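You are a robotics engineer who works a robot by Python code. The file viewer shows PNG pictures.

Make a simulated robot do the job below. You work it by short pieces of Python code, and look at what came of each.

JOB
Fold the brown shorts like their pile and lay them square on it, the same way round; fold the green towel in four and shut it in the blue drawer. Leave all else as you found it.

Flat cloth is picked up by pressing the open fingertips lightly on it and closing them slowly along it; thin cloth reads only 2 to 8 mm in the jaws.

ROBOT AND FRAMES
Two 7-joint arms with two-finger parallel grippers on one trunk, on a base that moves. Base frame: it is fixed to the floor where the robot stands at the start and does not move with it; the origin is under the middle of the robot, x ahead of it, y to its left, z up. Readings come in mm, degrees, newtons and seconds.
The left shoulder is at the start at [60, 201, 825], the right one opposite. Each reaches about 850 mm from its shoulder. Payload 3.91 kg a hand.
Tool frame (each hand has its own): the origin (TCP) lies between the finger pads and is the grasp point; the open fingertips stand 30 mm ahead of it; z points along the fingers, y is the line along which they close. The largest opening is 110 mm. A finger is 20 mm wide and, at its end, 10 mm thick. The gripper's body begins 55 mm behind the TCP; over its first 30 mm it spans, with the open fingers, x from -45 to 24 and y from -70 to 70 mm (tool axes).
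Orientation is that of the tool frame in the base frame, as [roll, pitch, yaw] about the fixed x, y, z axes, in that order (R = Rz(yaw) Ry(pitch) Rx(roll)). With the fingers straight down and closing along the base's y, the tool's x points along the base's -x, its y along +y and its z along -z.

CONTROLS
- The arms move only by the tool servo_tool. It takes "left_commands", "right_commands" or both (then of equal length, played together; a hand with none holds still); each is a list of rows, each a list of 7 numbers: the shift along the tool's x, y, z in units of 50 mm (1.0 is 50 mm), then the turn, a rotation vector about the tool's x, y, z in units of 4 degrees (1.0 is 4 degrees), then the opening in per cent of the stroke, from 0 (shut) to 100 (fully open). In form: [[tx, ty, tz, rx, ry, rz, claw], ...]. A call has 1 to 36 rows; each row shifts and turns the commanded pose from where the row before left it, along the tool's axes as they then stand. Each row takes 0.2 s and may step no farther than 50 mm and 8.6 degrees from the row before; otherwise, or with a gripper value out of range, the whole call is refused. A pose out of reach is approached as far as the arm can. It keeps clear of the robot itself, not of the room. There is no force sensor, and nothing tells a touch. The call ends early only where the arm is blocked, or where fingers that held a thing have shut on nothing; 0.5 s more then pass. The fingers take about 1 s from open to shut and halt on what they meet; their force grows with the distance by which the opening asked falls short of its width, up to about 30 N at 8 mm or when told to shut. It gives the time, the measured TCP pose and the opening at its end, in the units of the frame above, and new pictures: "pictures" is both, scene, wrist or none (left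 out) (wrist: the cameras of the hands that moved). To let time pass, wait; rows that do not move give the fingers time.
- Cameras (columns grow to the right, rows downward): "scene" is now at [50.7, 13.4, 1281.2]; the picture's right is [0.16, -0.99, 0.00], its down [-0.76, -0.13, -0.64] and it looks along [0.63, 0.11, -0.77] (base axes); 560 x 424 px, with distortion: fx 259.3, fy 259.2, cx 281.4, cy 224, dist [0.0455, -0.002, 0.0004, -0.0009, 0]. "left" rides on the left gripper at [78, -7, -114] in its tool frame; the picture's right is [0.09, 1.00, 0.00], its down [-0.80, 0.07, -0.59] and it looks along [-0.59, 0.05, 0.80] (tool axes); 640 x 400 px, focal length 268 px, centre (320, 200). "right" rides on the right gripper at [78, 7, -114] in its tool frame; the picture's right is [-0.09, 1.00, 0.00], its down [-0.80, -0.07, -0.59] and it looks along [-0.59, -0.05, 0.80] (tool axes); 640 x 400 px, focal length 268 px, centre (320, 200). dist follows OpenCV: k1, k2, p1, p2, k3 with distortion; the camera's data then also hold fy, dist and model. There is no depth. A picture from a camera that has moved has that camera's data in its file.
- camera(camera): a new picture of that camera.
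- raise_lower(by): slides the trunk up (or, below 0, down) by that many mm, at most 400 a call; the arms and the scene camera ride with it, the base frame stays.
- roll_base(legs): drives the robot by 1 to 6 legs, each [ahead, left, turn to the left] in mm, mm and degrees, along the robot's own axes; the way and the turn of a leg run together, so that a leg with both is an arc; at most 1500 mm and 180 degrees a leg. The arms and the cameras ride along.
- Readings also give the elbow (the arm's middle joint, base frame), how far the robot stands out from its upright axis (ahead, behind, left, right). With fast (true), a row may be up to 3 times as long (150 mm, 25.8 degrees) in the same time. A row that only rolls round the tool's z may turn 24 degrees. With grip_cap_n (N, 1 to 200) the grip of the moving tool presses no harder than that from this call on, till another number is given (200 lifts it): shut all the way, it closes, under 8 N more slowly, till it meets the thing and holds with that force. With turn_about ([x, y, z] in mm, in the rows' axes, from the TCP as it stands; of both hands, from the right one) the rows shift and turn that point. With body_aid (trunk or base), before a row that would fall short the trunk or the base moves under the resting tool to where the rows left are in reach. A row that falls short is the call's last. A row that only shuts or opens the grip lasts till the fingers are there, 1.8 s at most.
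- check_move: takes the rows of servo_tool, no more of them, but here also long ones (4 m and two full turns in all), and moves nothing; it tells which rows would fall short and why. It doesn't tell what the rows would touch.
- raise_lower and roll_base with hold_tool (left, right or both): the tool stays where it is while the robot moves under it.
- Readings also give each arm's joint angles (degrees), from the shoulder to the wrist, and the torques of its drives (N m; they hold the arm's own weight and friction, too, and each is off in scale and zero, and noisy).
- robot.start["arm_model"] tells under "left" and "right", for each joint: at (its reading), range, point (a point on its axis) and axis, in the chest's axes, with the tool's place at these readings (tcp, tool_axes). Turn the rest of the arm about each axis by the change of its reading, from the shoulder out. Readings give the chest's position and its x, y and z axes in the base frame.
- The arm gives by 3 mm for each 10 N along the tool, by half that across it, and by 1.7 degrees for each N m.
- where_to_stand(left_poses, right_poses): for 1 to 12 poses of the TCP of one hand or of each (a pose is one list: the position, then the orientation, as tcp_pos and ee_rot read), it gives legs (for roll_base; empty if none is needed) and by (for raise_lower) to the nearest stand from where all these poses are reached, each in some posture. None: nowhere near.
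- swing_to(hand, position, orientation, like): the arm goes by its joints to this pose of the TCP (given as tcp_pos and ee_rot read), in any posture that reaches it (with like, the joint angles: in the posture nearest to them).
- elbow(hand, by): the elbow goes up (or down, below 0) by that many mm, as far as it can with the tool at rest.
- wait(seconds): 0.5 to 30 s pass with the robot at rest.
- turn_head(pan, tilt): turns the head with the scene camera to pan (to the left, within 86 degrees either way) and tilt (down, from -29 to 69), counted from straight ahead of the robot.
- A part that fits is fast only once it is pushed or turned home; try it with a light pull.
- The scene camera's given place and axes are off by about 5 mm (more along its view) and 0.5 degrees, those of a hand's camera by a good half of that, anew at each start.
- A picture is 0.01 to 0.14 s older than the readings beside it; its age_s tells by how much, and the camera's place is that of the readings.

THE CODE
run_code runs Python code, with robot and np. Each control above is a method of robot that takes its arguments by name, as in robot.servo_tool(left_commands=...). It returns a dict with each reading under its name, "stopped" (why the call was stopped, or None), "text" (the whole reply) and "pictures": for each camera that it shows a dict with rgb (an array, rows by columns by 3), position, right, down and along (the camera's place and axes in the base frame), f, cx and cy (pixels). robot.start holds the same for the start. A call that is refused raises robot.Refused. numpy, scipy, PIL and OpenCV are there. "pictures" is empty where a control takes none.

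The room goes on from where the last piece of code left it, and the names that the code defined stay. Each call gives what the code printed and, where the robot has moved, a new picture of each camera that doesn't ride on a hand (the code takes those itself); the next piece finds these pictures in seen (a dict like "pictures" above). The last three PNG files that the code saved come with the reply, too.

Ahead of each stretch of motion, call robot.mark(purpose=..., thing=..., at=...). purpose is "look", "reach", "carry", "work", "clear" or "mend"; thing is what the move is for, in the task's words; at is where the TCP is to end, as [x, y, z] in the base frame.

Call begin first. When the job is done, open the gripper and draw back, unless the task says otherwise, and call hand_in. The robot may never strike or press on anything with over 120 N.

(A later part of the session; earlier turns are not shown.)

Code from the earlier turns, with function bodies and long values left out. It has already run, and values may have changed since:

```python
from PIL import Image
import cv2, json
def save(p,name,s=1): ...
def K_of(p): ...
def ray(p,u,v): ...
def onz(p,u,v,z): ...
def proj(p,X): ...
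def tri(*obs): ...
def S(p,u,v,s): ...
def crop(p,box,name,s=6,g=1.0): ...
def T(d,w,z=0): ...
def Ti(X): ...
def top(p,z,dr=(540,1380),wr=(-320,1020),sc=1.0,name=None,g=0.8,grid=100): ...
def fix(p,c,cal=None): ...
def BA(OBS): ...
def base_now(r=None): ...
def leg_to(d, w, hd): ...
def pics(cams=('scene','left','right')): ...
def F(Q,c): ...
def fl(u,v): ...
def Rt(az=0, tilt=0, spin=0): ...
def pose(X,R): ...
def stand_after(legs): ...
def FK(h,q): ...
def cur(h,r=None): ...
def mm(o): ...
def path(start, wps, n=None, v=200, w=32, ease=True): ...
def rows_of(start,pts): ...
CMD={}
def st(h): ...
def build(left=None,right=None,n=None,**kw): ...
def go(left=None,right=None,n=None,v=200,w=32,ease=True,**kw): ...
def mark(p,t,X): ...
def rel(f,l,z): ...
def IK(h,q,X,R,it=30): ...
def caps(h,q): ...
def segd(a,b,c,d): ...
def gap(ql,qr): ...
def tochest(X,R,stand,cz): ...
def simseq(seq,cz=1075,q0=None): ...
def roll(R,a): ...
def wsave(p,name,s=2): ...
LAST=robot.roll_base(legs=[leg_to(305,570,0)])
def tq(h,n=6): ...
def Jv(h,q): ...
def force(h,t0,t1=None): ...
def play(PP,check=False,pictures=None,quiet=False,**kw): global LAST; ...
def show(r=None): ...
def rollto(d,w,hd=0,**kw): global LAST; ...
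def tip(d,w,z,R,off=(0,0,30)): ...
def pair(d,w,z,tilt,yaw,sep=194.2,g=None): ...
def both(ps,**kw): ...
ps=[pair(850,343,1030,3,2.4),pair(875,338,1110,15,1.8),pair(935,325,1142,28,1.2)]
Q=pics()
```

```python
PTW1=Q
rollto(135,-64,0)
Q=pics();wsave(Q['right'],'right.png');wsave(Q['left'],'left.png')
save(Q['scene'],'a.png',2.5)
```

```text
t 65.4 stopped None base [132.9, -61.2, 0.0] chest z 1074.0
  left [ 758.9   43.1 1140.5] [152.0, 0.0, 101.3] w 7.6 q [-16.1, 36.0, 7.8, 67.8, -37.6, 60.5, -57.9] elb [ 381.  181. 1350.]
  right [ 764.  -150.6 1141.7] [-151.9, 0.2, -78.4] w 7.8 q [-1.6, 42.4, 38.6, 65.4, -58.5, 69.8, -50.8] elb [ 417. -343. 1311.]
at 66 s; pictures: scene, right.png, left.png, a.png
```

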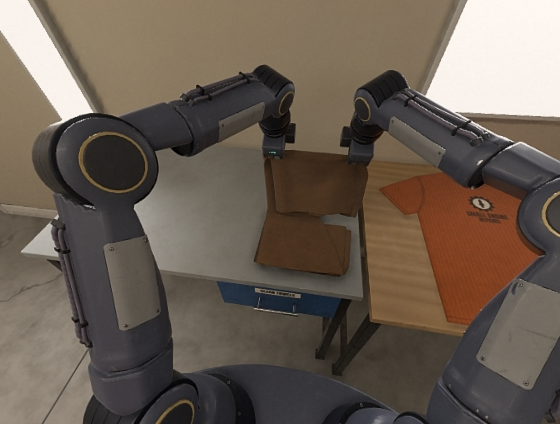

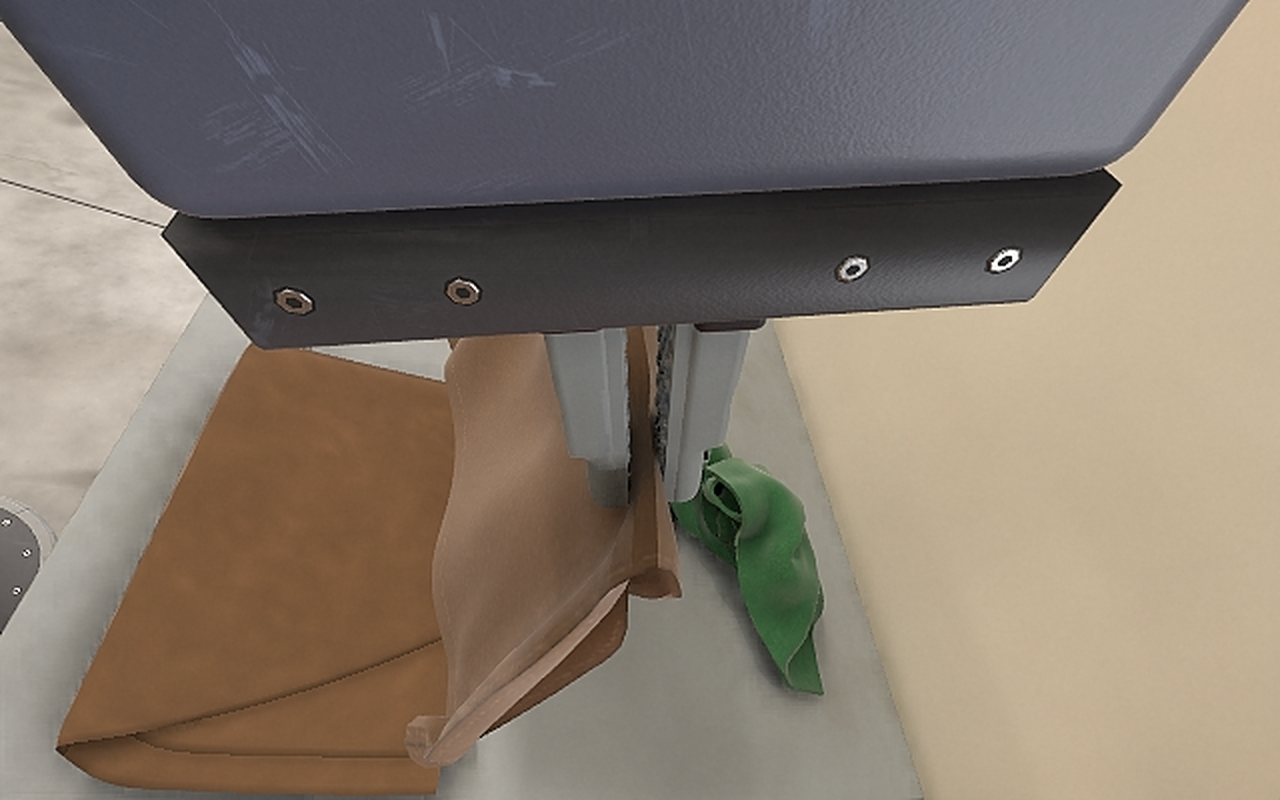

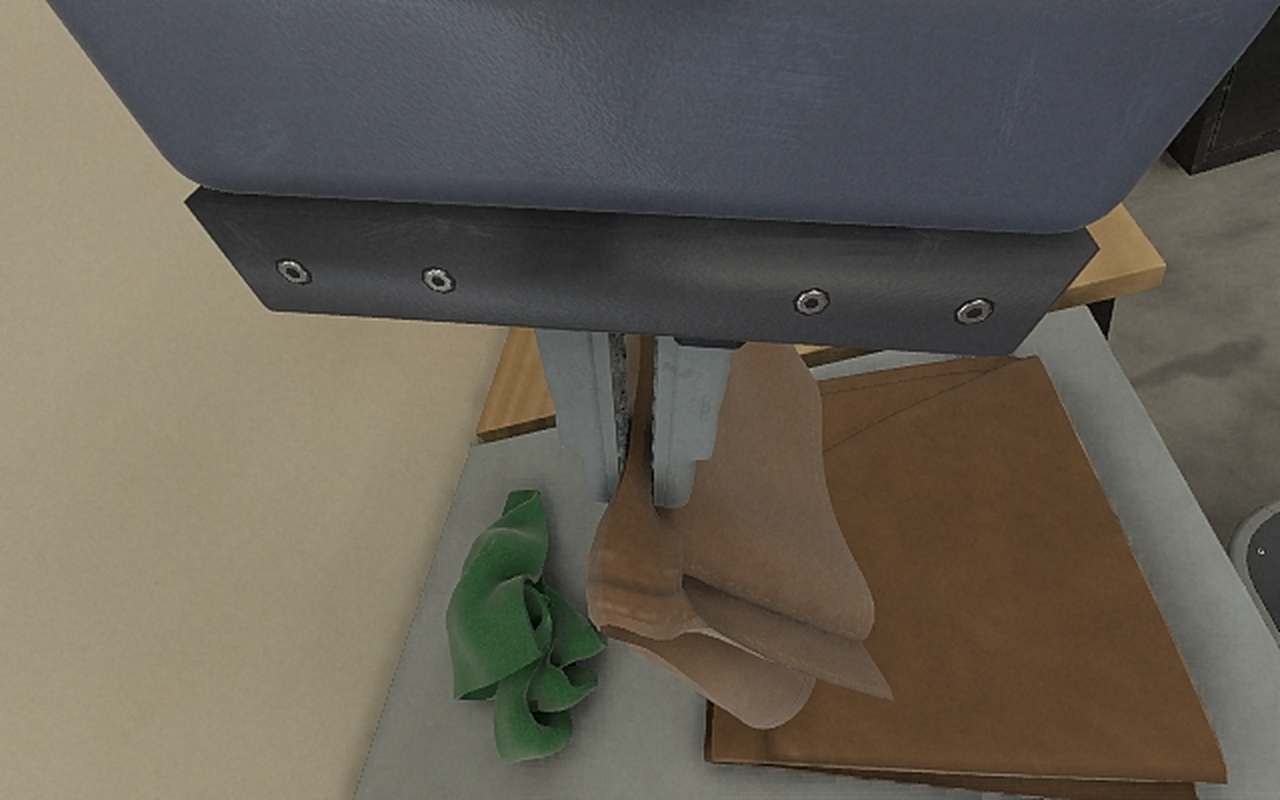

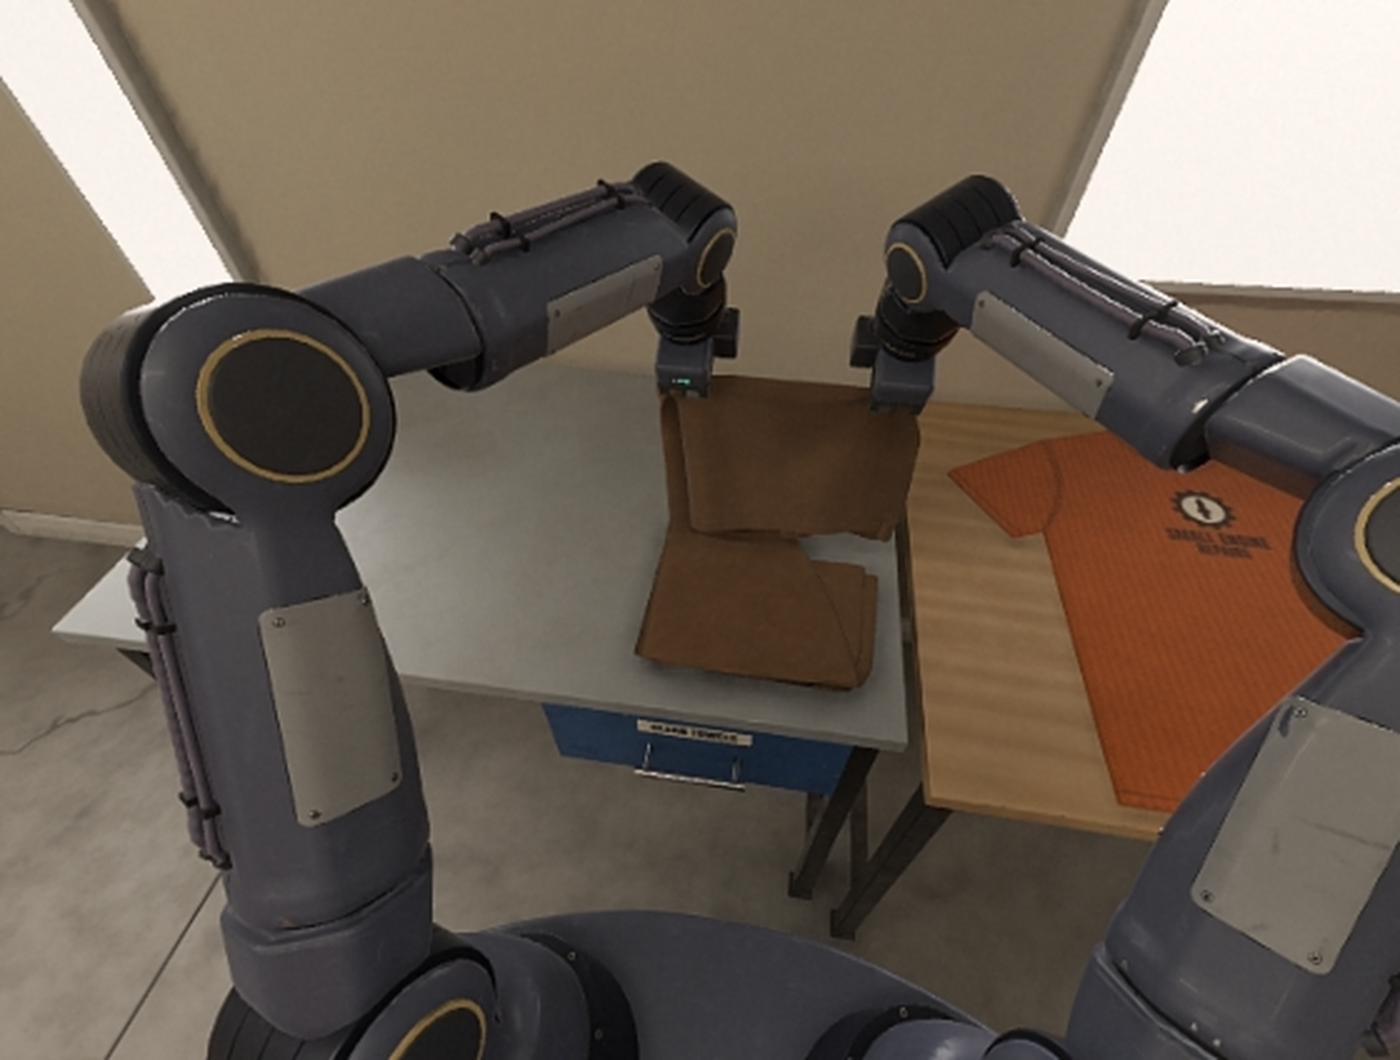

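```python
PTW2=Q
def W(p,u,v,s=2): return S(p,*fl(u,v),s)
def tt(*o):
    X,e=tri(*o);return np.round(Ti(X),1),e
lq,rq,sq=F(Q,'left'),F(Q,'right'),F(Q,'scene')
print('pNL',Ti(onz(*W(lq,1227,782),828)),'pNR',tt(W(rq,56,748),W(lq,1038,357)),'pWL',Ti(onz(*W(lq,711,760),825)))
print('hem left',tt(W(lq,892,698),S(sq,669,531,2.5)))
print('hem right',tt(W(rq,428,765),S(sq,891,539,2.5)))
print('waist left',Ti(onz(*W(lq,770,728),878)),Ti(onz(*W(lq,814,685),878)))
for tl in (40,):
  ps=[pair(830,-52,1120,36,1),pair(845,-52,1092,40,1),pair(790,-52,1030,44,1),pair(700,-52,950,52,1),pair(635,-52,893,57,1),pair(604,-52,864,60,1)]
  both(ps,check=True,v=110)
simseq([('s%d'%i,(133,-61,0),p[0][:2],p[1][:2]) for i,p in enumerate(ps)]);
```

```text
pNL [600.9518361   87.26453925 828.        ] pNR (array([ 601.9, -183.9,  823.6]), [0.9, 0.9]) pWL [865.14952476  98.51603903 825.        ]
hem left (array([733.4,  71.7, 921. ]), [0.5, 0.5])
hem right (array([ 762.5, -206.3,  924.7]), [1.8, 1.8])
waist left [807.33757709  82.75597519 878.        ] [780.04430674  59.41738701 878.        ]
every row is in reach
s0 gap 84 err [0, 0] [-15.  45.   6.  59. -41.  52. -59.] [ -3.  51.  35.  57. -65.  61. -52.] elb [290. 226. 245.] [ 319. -264.  207.]
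s1 gap 84 err [0, 0] [-14.  47.   4.  62. -45.  43. -54.] [ -2.  52.  33.  60. -70.  53. -47.] elb [297. 223. 238.] [ 325. -265.  198.]
s2 gap 84 err [0, 0] [-23.  42. -11.  86. -59.  23. -30.] [ -1.  46.  25.  84. -85.  40. -22.] elb [267. 204. 266.] [ 300. -280.  224.]
s3 gap 60 err [0, 0] [-65.  76. -73. 113. -41. -29.  -4.] [   0.   46.   21.  112. -130.   44.   29.] elb [198. -51. 177.] [ 300. -283.  222.]
s4 gap -2 err [0, 0] [-73.  96. -70. 126. -15. -43.  -8.] [   3.   55.   21.  125. -150.   64.   48.] elb [ 159. -112.   79.] [ 335. -280.  178.]
s5 gap -33 err [0, 0] [-77. 105. -64. 130.  -1. -48.  -8.] [   3.   63.   19.  129. -158.   77.   54.] elb [ 130. -128.   25.] [ 359. -268.  140.]
at 67 s; pictures: scene
```

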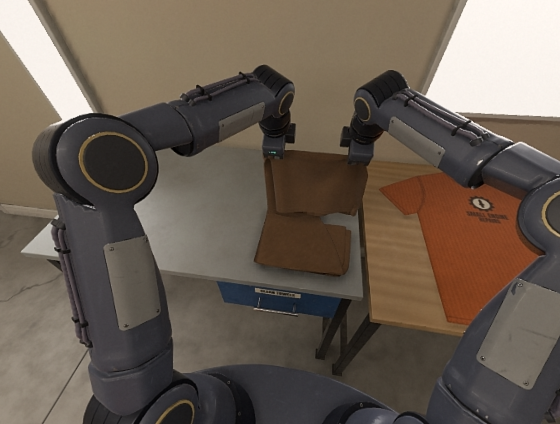

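```python
def lay(tls): 
    return [pair(d,-51,z,t,1.2) for (d,z),t in zip([(825,1122),(842,1095),(790,1035),(700,950),(635,892),(607,864)],tls)]
qm=np.array(LAST['right_joint angles'])
for q0,tls in [(None,(30,30,30,30,30,30)),({'left':qm*[1,1,1,1,1,1,1],'right':qm},(34,38,40,45,48,50))]:
    if q0 is not None:
        X,R=tochest(*cur('left'),(133,-61,0),1075);q0['left'],e=IK('left',qm,X,R);print(q0['left'],e)
    ps=lay(tls);simseq([('s%d'%i,(133,-61,0),p[0][:2],p[1][:2]) for i,p in enumerate(ps)],q0=q0);print()
```

```text
s0 gap 84 err [0, 0] [-14.  47.   8.  53. -38.  61. -63.] [ -4.  53.  37.  50. -61.  69. -57.] elb [299. 223. 237.] [ 327. -253.  199.]
s1 gap 84 err [0, 0] [-13.  51.   8.  50. -38.  58. -63.] [ -4.  57.  36.  47. -62.  67. -58.] elb [315. 218. 220.] [ 340. -247.  182.]
s2 gap 84 err [0, 0] [-13.  45.   4.  73. -42.  44. -52.] [  1.  50.  33.  71. -66.  56. -44.] elb [289. 232. 246.] [ 318. -281.  201.]
s3 gap 84 err [0, 0] [-22.  41. -10. 100. -55.  24. -29.] [  2.  45.  26.  98. -80.  42. -18.] elb [264. 211. 269.] [ 298. -290.  222.]
s4 gap 84 err [0, 0] [-46.  51. -40. 114. -71.  -1.   1.] [  -0.   46.   21.  113. -100.   38.    7.] elb [242.  97. 265.] [ 303. -281.  220.]
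s5 gap 76 err [0, 0] [-57.  64. -53. 120. -57. -17.  -2.] [   0.   49.   20.  118. -111.   40.   19.] elb [224.  13. 227.] [ 314. -278.  208.]

[  0.10232947  40.98779544  38.05372027  67.46272438 -58.36912808
  69.27536283 -49.14525998] 0.0012125569083279541
s0 gap 83 err [0, 0] [ -1.  49.  36.  58. -64.  63. -51.] [ -3.  51.  36.  56. -64.  64. -53.] elb [312. 273. 212.] [ 320. -262.  206.]
s1 gap 84 err [0, 0] [ -0.  51.  33.  61. -68.  56. -47.] [ -2.  53.  34.  58. -68.  56. -50.] elb [319. 273. 203.] [ 326. -263.  197.]
s2 gap 84 err [0, 0] [  2.  45.  28.  83. -78.  44. -28.] [  0.  47.  28.  81. -78.  44. -30.] elb [296. 290. 223.] [ 304. -282.  218.]
s3 gap 84 err [0, 0] [   1.   43.   20.  110. -116.   39.   18.] [  -1.   44.   20.  108. -115.   39.   16.] elb [287. 289. 233.] [ 293. -280.  230.]
s4 gap 84 err [0, 0] [   4.   50.   22.  123. -138.   53.   41.] [   2.   51.   22.  122. -138.   53.   39.] elb [315. 293. 200.] [ 321. -283.  198.]
s5 gap 84 err [0, 0] [   5.   56.   21.  128. -147.   63.   48.] [   3.   57.   21.  126. -146.   62.   47.] elb [337. 289. 171.] [ 341. -278.  169.]
at 67 s; pictures: none, as the robot has not moved
```

```python
mark("carry","brown shorts",T(609,-148,867))
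LAST=robot.elbow(hand='left',by=-45);CMD.clear();show()
if LAST['left_joint angles'][2]>20:
    ps=[pair(835,-51,1128,35,1.2),pair(864,-51,1092,38,1.2),pair(860,-51,1070,39,1.2),pair(832,-51,1044,40,1.2),pair(770,-51,995,42,1.2)]
    both(ps,v=100)
    Q=pics();wsave(Q['right'],'right.png');wsave(Q['left'],'left.png')
    crop(Q['scene'],(200,120,420,340),'a.png',5,0.7)
```

```text
t 68.8 stopped None base [132.9, -61.2, 0.0] chest z 1074.6
  left [ 759.2   43.6 1140.6] [152.0, 0.1, 101.3] w 7.6 q [3.5, 42.1, 44.9, 67.9, -62.9, 71.9, -47.5] elb [ 417.  238. 1306.]
  right [ 764.1 -149.9 1141.7] [-151.9, 0.2, -78.4] w 7.8 q [-1.6, 42.4, 38.6, 65.4, -58.5, 69.8, -50.8] elb [ 417. -343. 1312.]
left err [ 0.1 -0.4  0.6] 0.3
right err [-0.3  0.2  0.2] 0.3
t 72.6 stopped None base [132.9, -61.2, 0.0] chest z 1073.3
  left [768.   45.7 995.6] [138.2, -0.2, 101.3] w 7.4 q [5.2, 45.5, 30.0, 91.3, -91.9, 42.0, -14.5] elb [ 431.  241. 1288.]
  right [ 771.7 -147.9  995.2] [-138.2, -0.2, -78.5] w 7.6 q [-2.0, 45.6, 22.2, 89.3, -87.2, 37.6, -16.3] elb [ 432. -338. 1298.]
at 73 s; pictures: scene, right.png, left.png, a.png
```

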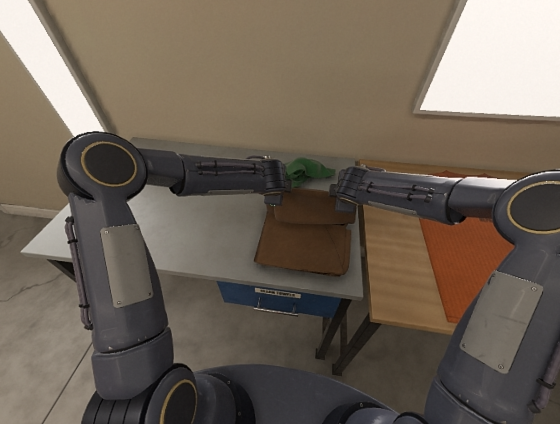

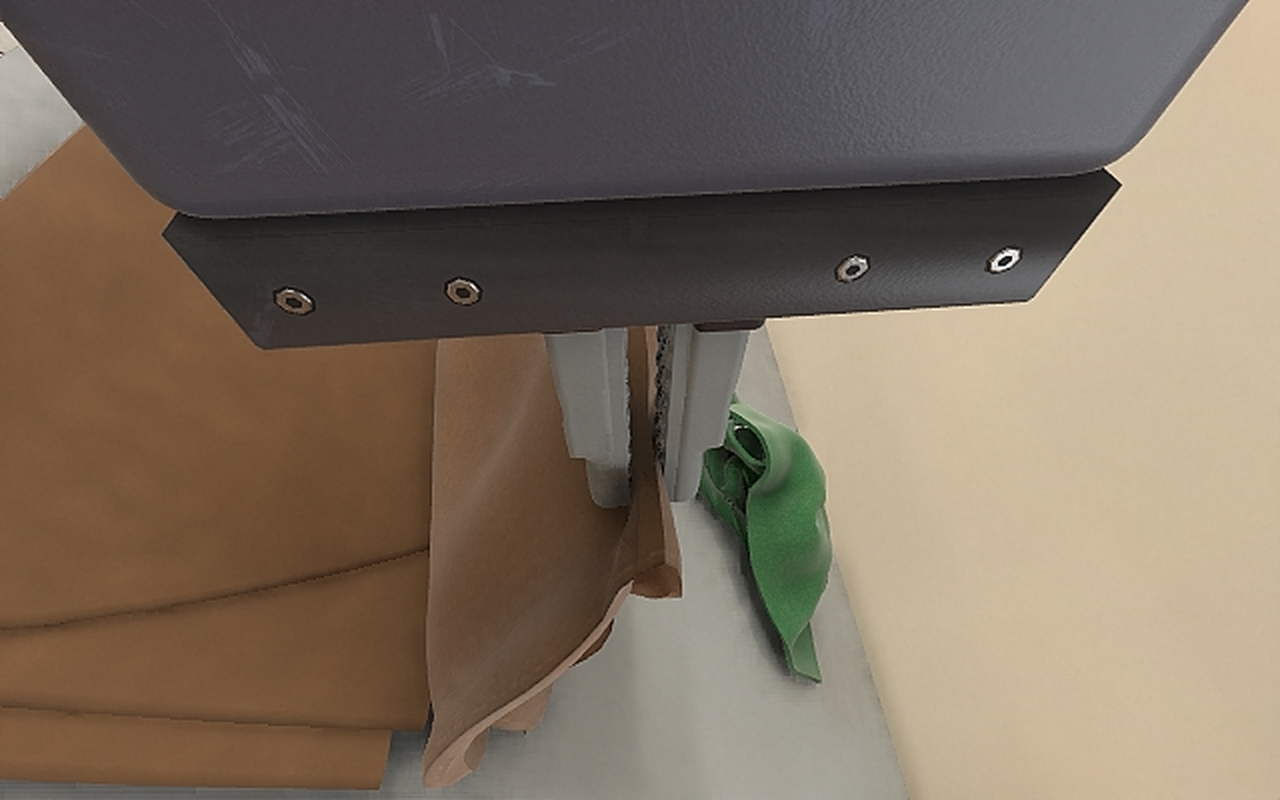

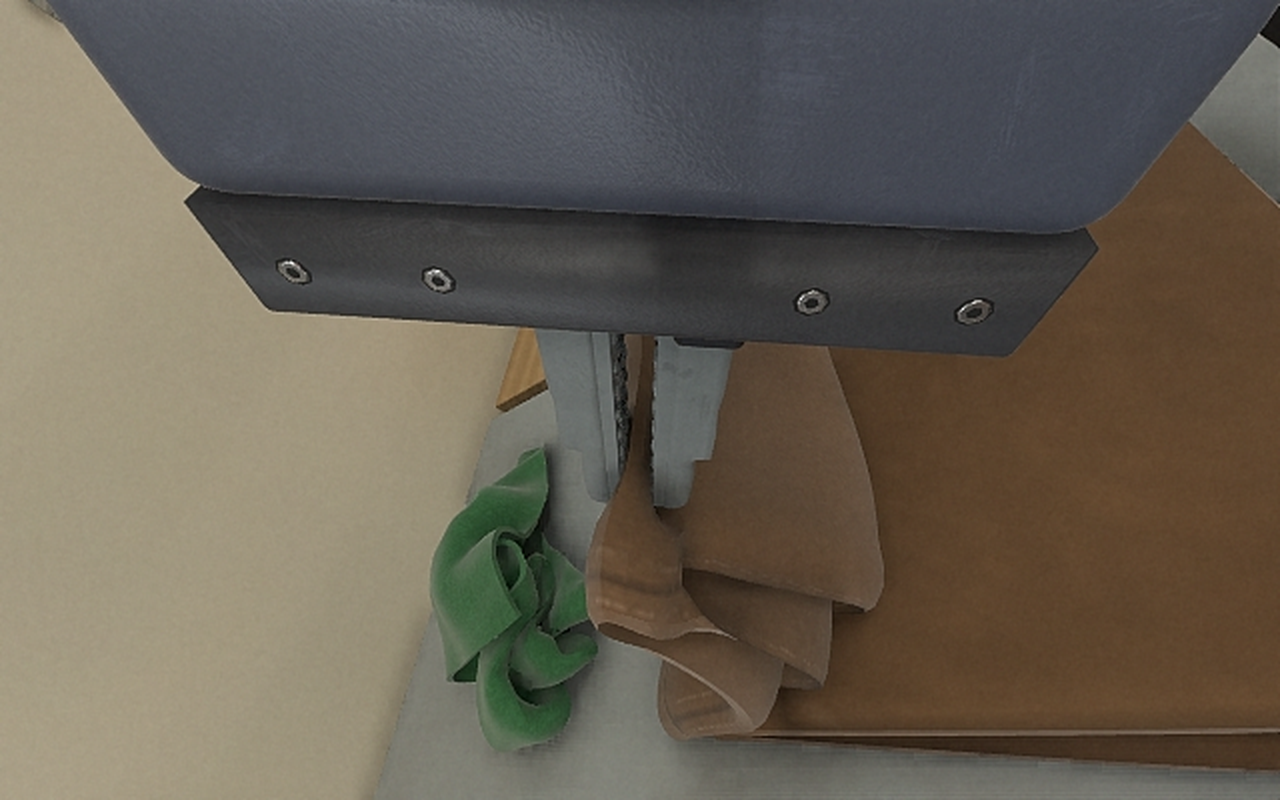

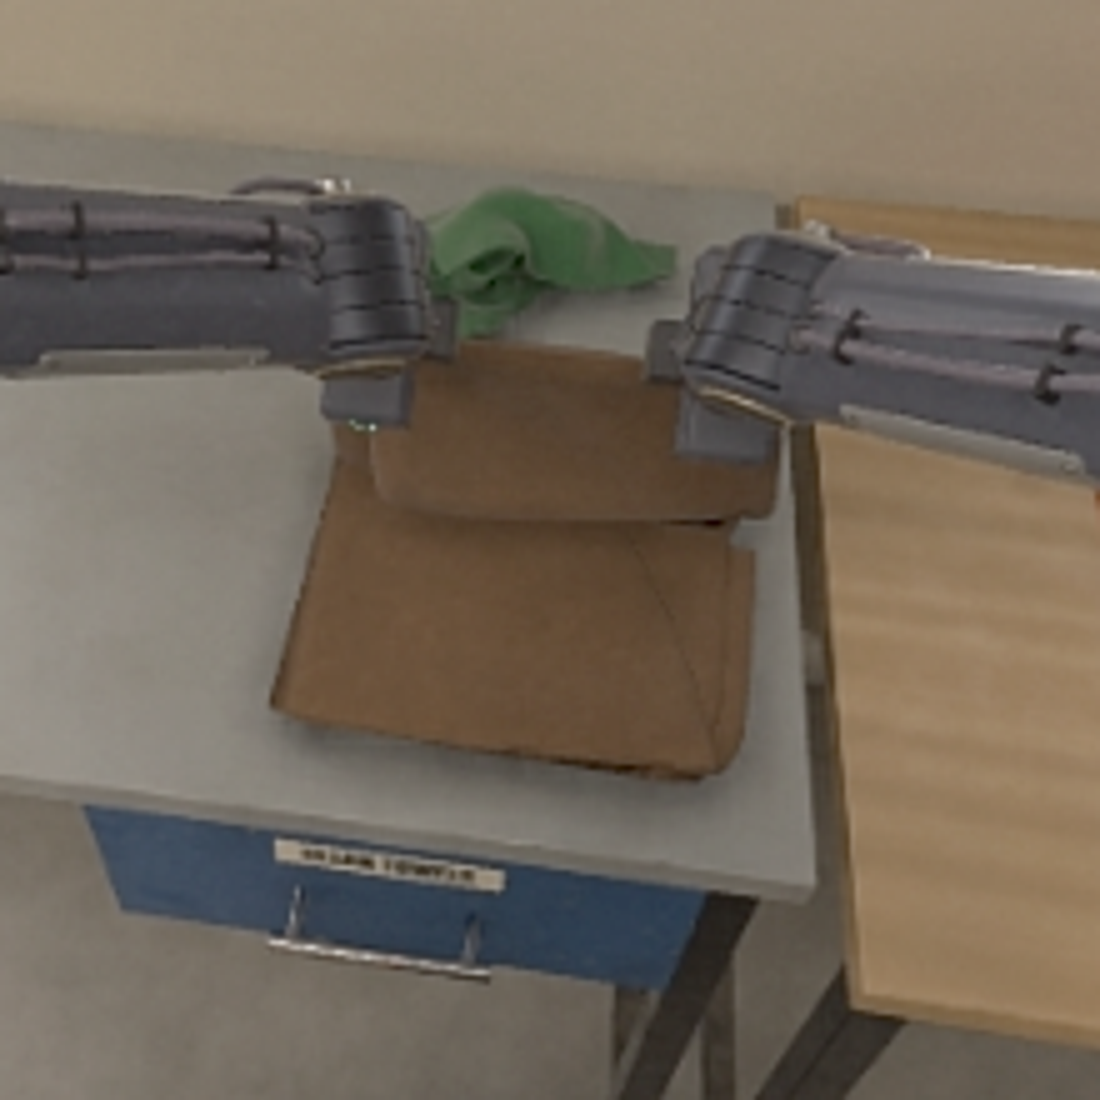

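```python
PTW3=Q
ps=[pair(700,-51,942,46,1.2),pair(640,-51,894,49,1.2),pair(609,-51,868,50,1.2)]
both(ps,v=100)
Q=pics();wsave(Q['right'],'right.png');wsave(Q['left'],'left.png')
top(F(Q,'scene'),838,dr=(520,960),wr=(-300,200),sc=2,grid=50,name='a.png');
```

```text
left err [-0.1 -0.3  1.6] 0.3
right err [-0.8 -0.   0. ] 0.1
t 76.3 stopped None base [132.9, -61.2, 0.0] chest z 1074.5
  left [606.9  45.7 869.6] [130.2, -0.1, 101.3] w 7.4 q [9.9, 55.9, 26.5, 128.3, -145.6, 64.8, 42.9] elb [ 467.  249. 1236.]
  right [ 610.3 -148.1  868. ] [-129.9, 0.1, -78.5] w 7.6 q [2.4, 55.9, 21.2, 126.5, -145.6, 61.8, 46.8] elb [ 470. -339. 1249.]
at 76 s; pictures: scene, right.png, left.png, a.png
```

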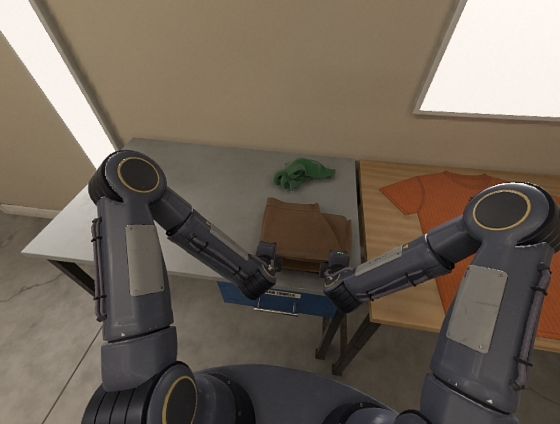

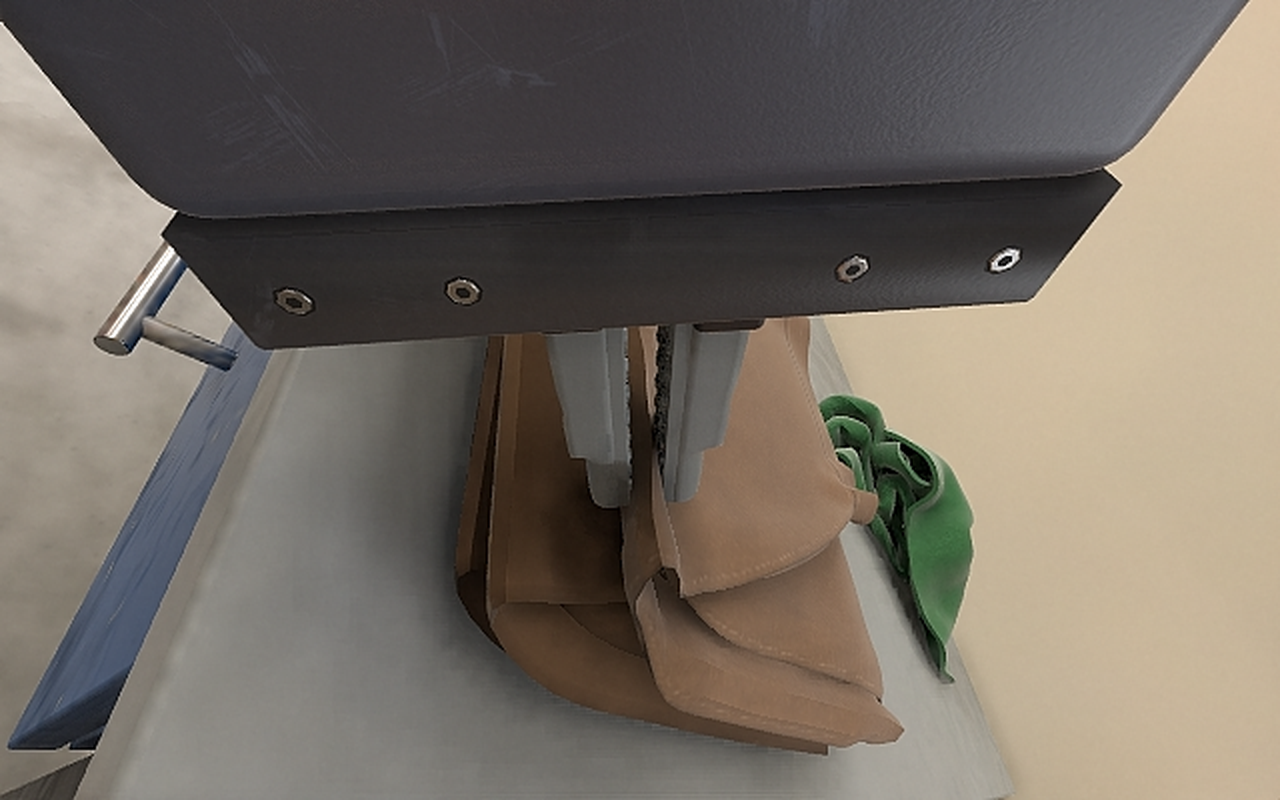

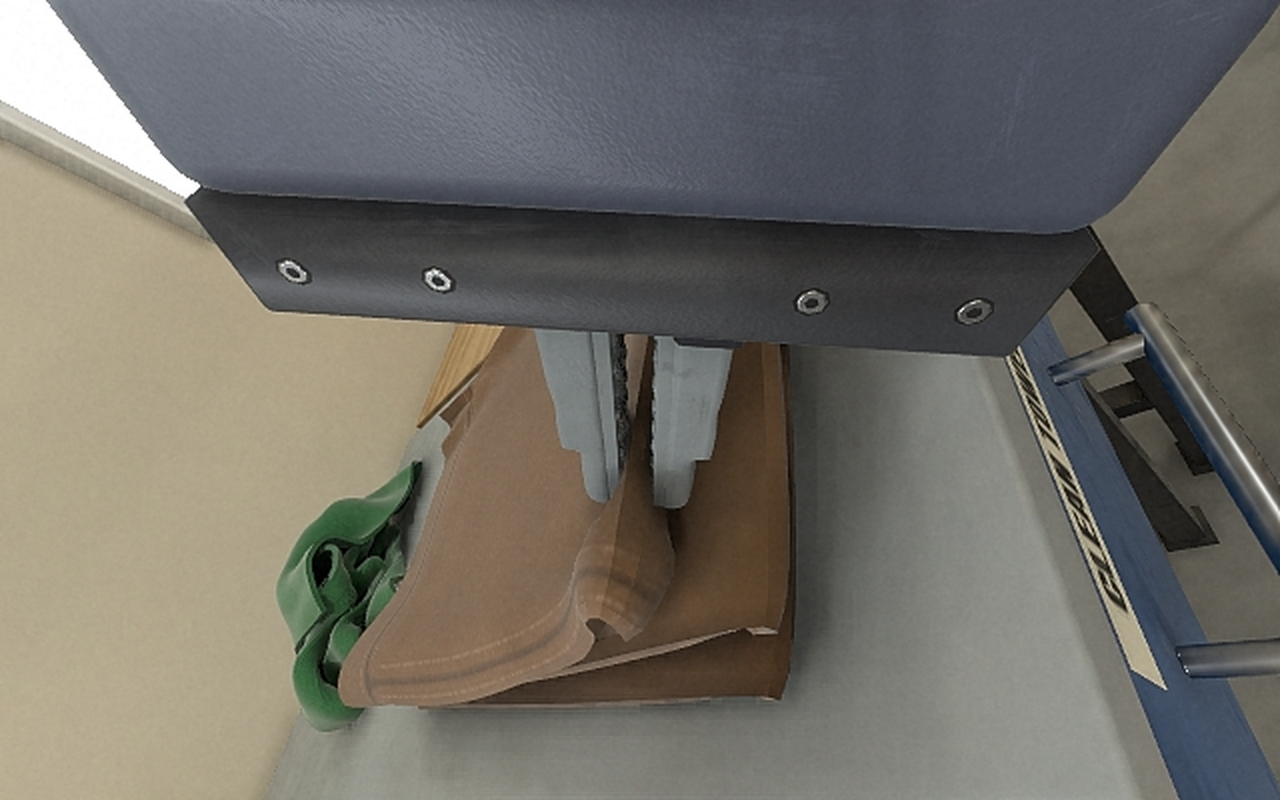

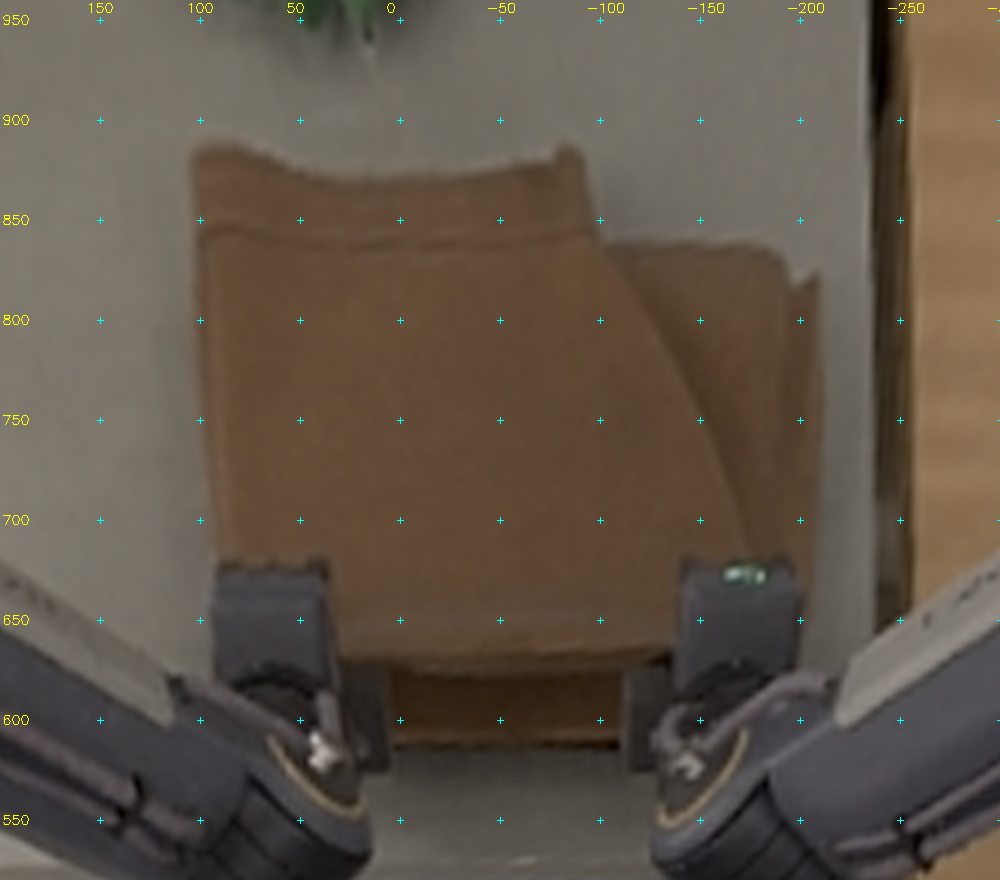

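```python
both([pair(597,-53,866,50,1.0)],n=3,quiet=True)
mark("clear","brown shorts",T(545,-150,900))
both([pair(596,-53,869,50,1.0,g=mm(28))],n=3,ease=False,quiet=True)
both([pair(560,-53,880,48,1.0),pair(548,-53,905,44,1.0,sep=210)],v=70)
Q=pics();wsave(Q['right'],'right.png');wsave(Q['left'],'left.png')
top(F(Q,'scene'),836,dr=(520,960),wr=(-300,200),sc=2,grid=50,name='a.png');
```

```text
left err [-0.1 -0.1  1.4] 0.2
right err [-1.   0.2 -0.5] 0.2
t 80.0 stopped None base [132.9, -61.2, 0.0] chest z 1074.5
  left [546.1  51.9 906.4] [135.8, -0.1, 101.2] w 28.3 q [8.9, 45.0, 32.1, 138.8, -132.8, 62.2, 41.5] elb [ 428.  256. 1286.]
  right [ 548.8 -157.8  904.5] [-135.9, 0.2, -78.7] w 28.5 q [1.1, 44.7, 26.1, 137.2, -132.9, 58.4, 44.6] elb [ 427. -351. 1299.]
at 80 s; pictures: scene, right.png, left.png, a.png
```

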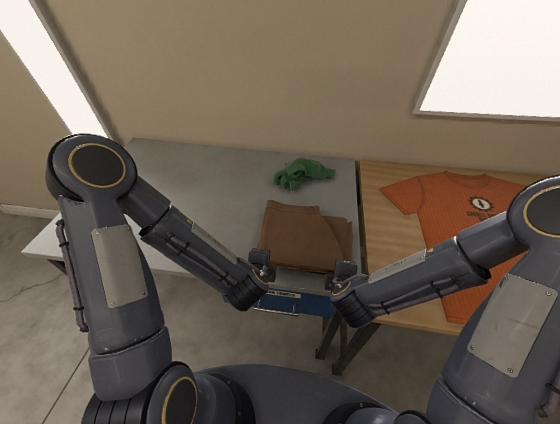

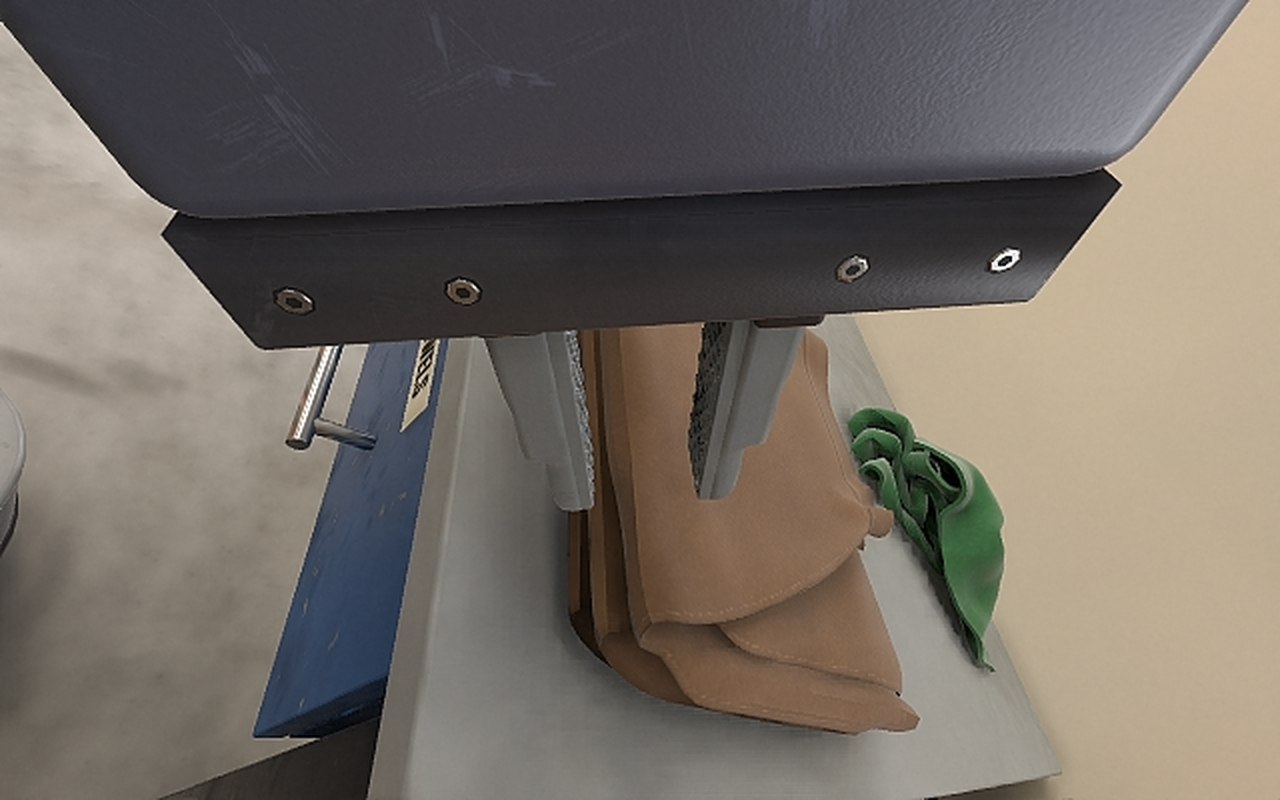

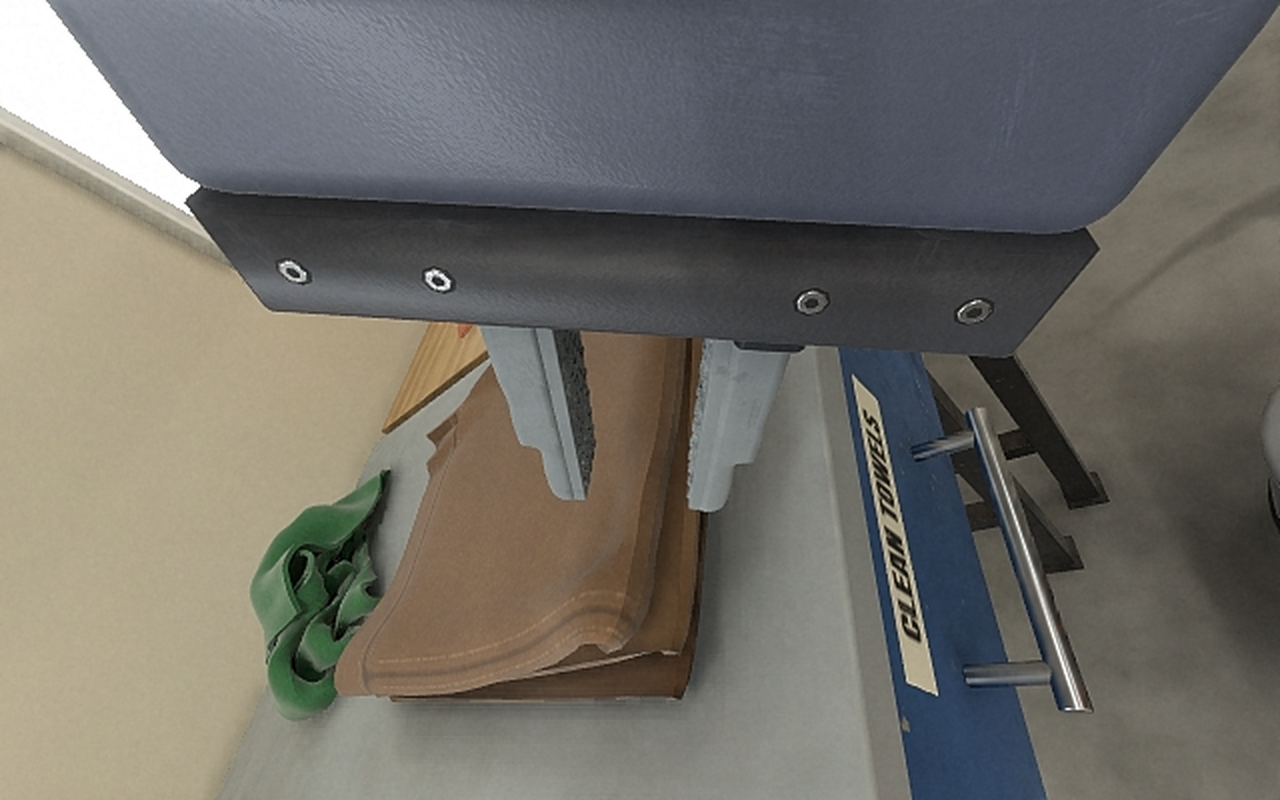

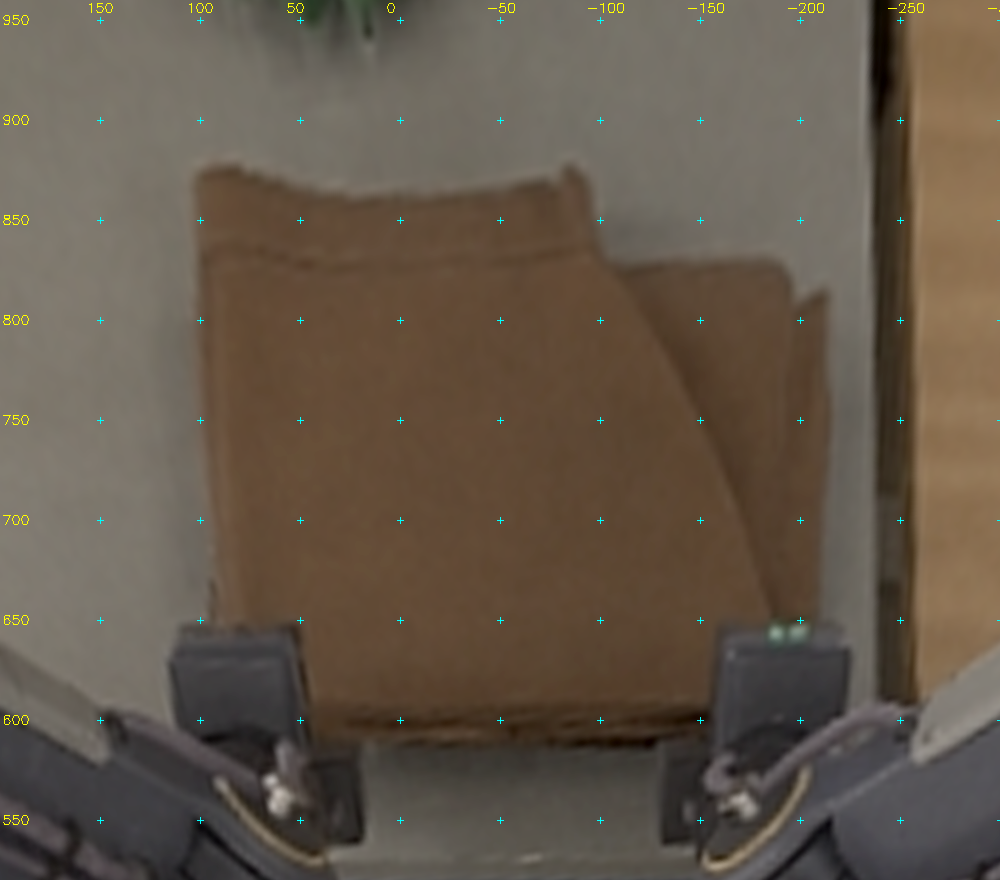

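```python
PTW4=Q
def view(p,X,half,az=None,px=600,g=0.6,up=(0,0,1)):
    # virtual upright pinhole view centred on X, half = half width in mm at X
    o=np.array(p['position']);a=np.array(X)-o;D=np.linalg.norm(a);a/=D
    r=np.cross(a,up);r/=np.linalg.norm(r);dn=np.cross(a,r)
    f=px/2/(half/D)
    U,V=np.meshgrid(np.arange(px)-px/2,np.arange(px)-px/2)
    pts=o+(a+U[...,None]/f*r+V[...,None]/f*dn)*D
    uv=proj(p,pts.reshape(-1,3)).reshape(px,px,2).astype(np.float32)
    im=cv2.remap(p['rgb'],uv[...,0],uv[...,1],cv2.INTER_CUBIC)
    im=np.ascontiguousarray((255*(im/255.)**g).astype(np.uint8))
    return dict(rgb=im,position=o,right=r,down=dn,along=a,f=f,cx=px/2,cy=px/2)
XT=T(1100,-10,840)
VV=[view(F(q,c),XT,170,px=700) for q,c in [(PTW2,'left'),(PTW2,'right'),(PTW3,'left'),(PTW3,'right'),(PTW4,'left'),(PTW4,'right')]]
for i,n in enumerate('abc'): Image.fromarray(np.hstack([VV[2*i]['rgb'],VV[2*i+1]['rgb']])).save(n+'.png')
```

```text
at 80 s; pictures: a.png, b.png, c.png
```

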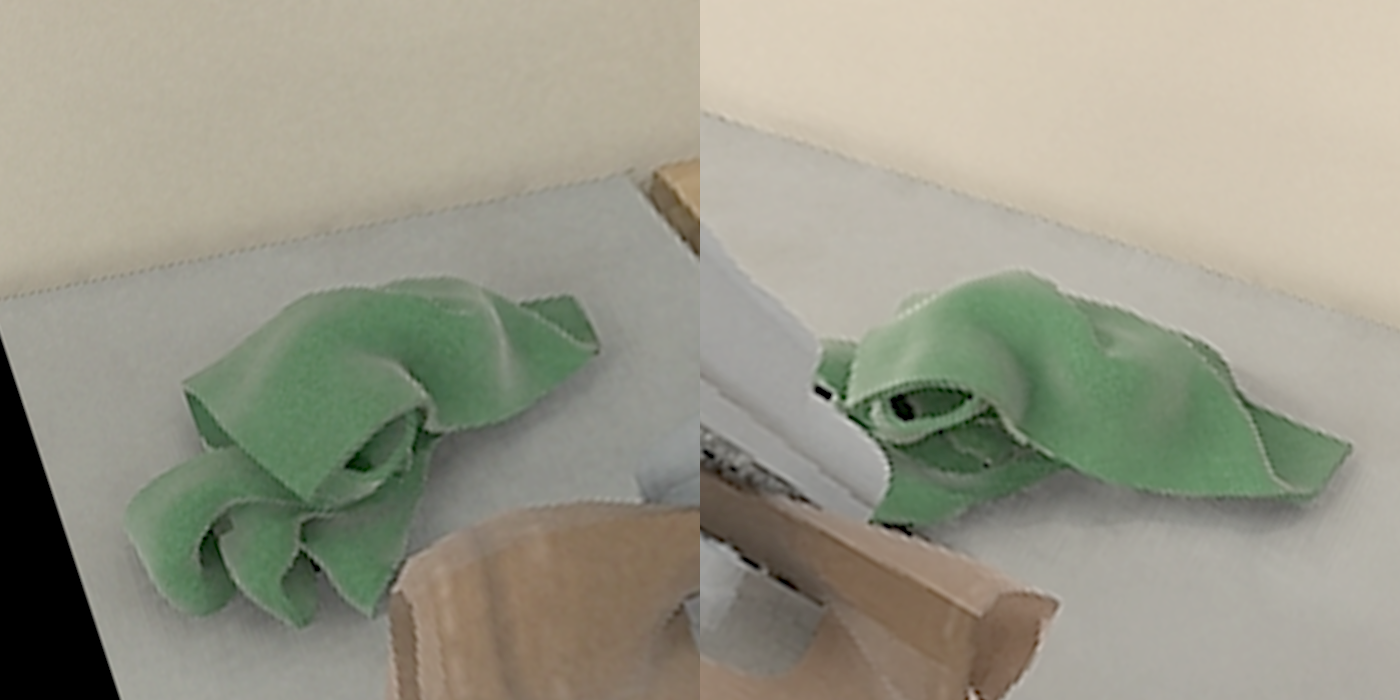

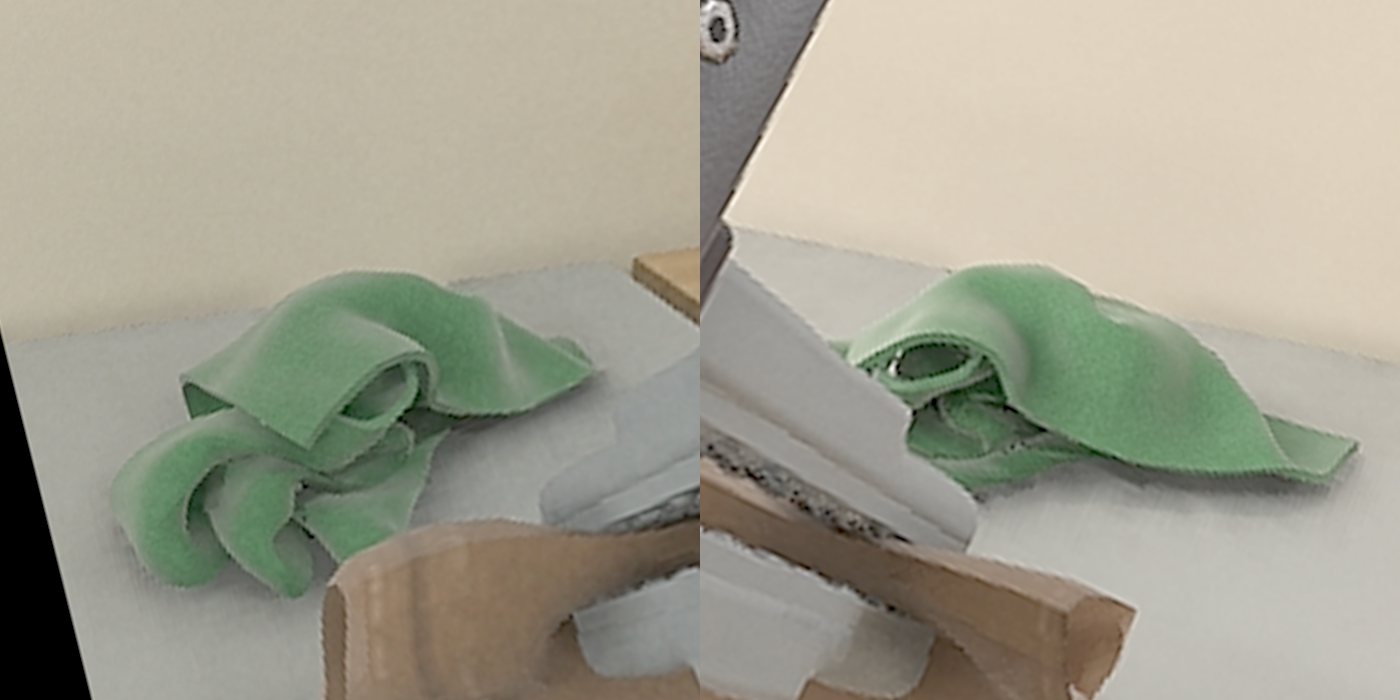

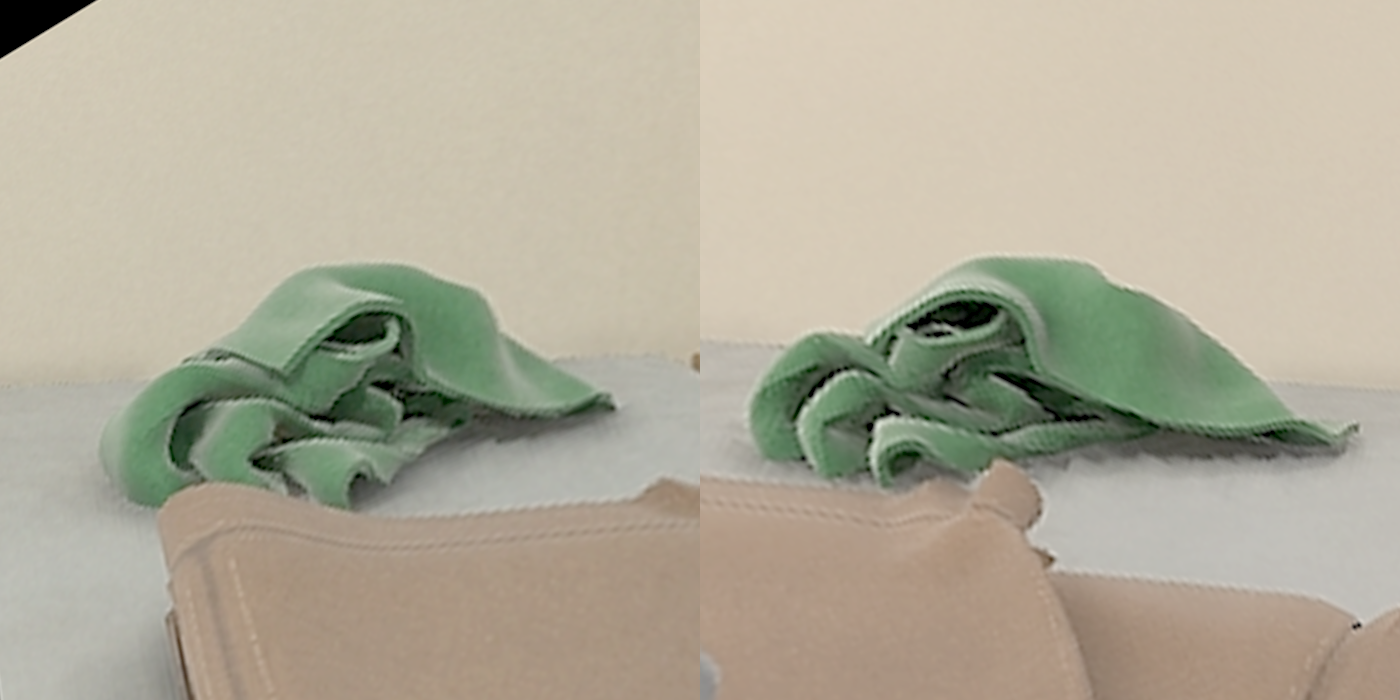

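```python
def V(i,u,v): return (VV[i],u-(700 if i%2 else 0),v)
print('A',tt(V(0,308,498),V(2,308,447),V(4,283,373)))
print('A side',tt(V(0,183,385),V(2,181,377)))
print('hump',tt(V(2,405,352),V(3,935,336),V(4,372,302),V(5,965,292)))
print('knee',tt(V(0,438,432),V(1,1030,443),V(2,437,410),V(3,1012,402),V(4,425,377),V(5,1037,372)))
print('B',tt(V(0,598,352),V(1,1308,498),V(2,598,371),V(3,1326,480),V(5,1340,445)))
print('C',tt(V(0,574,297),V(1,1352,445),V(3,1358,440),V(5,1357,426)))
print('D?',tt(V(0,370,615),V(4,345,506),V(5,885,485)))
```

```text
A (array([1007.4,   37.7,  852.4]), [0.5, 1.1, 0.5])
A side (array([1104.8,   71.8,  836.5]), [0.0, 0.0])
hump (array([1014.3,   -2.7,  882. ]), [3.6, 1.2, 3.2, 0.9])
knee (array([1034.9,  -29.2,  843.4]), [1.5, 5.7, 2.3, 5.7, 2.7, 2.3])
B (array([1098.4, -148.5,  805.8]), [4.3, 2.6, 0.7, 2.7, 2.6])
C (array([1141.3, -153.4,  805.4]), [2.6, 1.9, 1.8, 1.2])
D? (array([976.5,  19.7, 804. ]), [1.3, 1.0, 0.7])
at 80 s; pictures: none, as the robot has not moved
```

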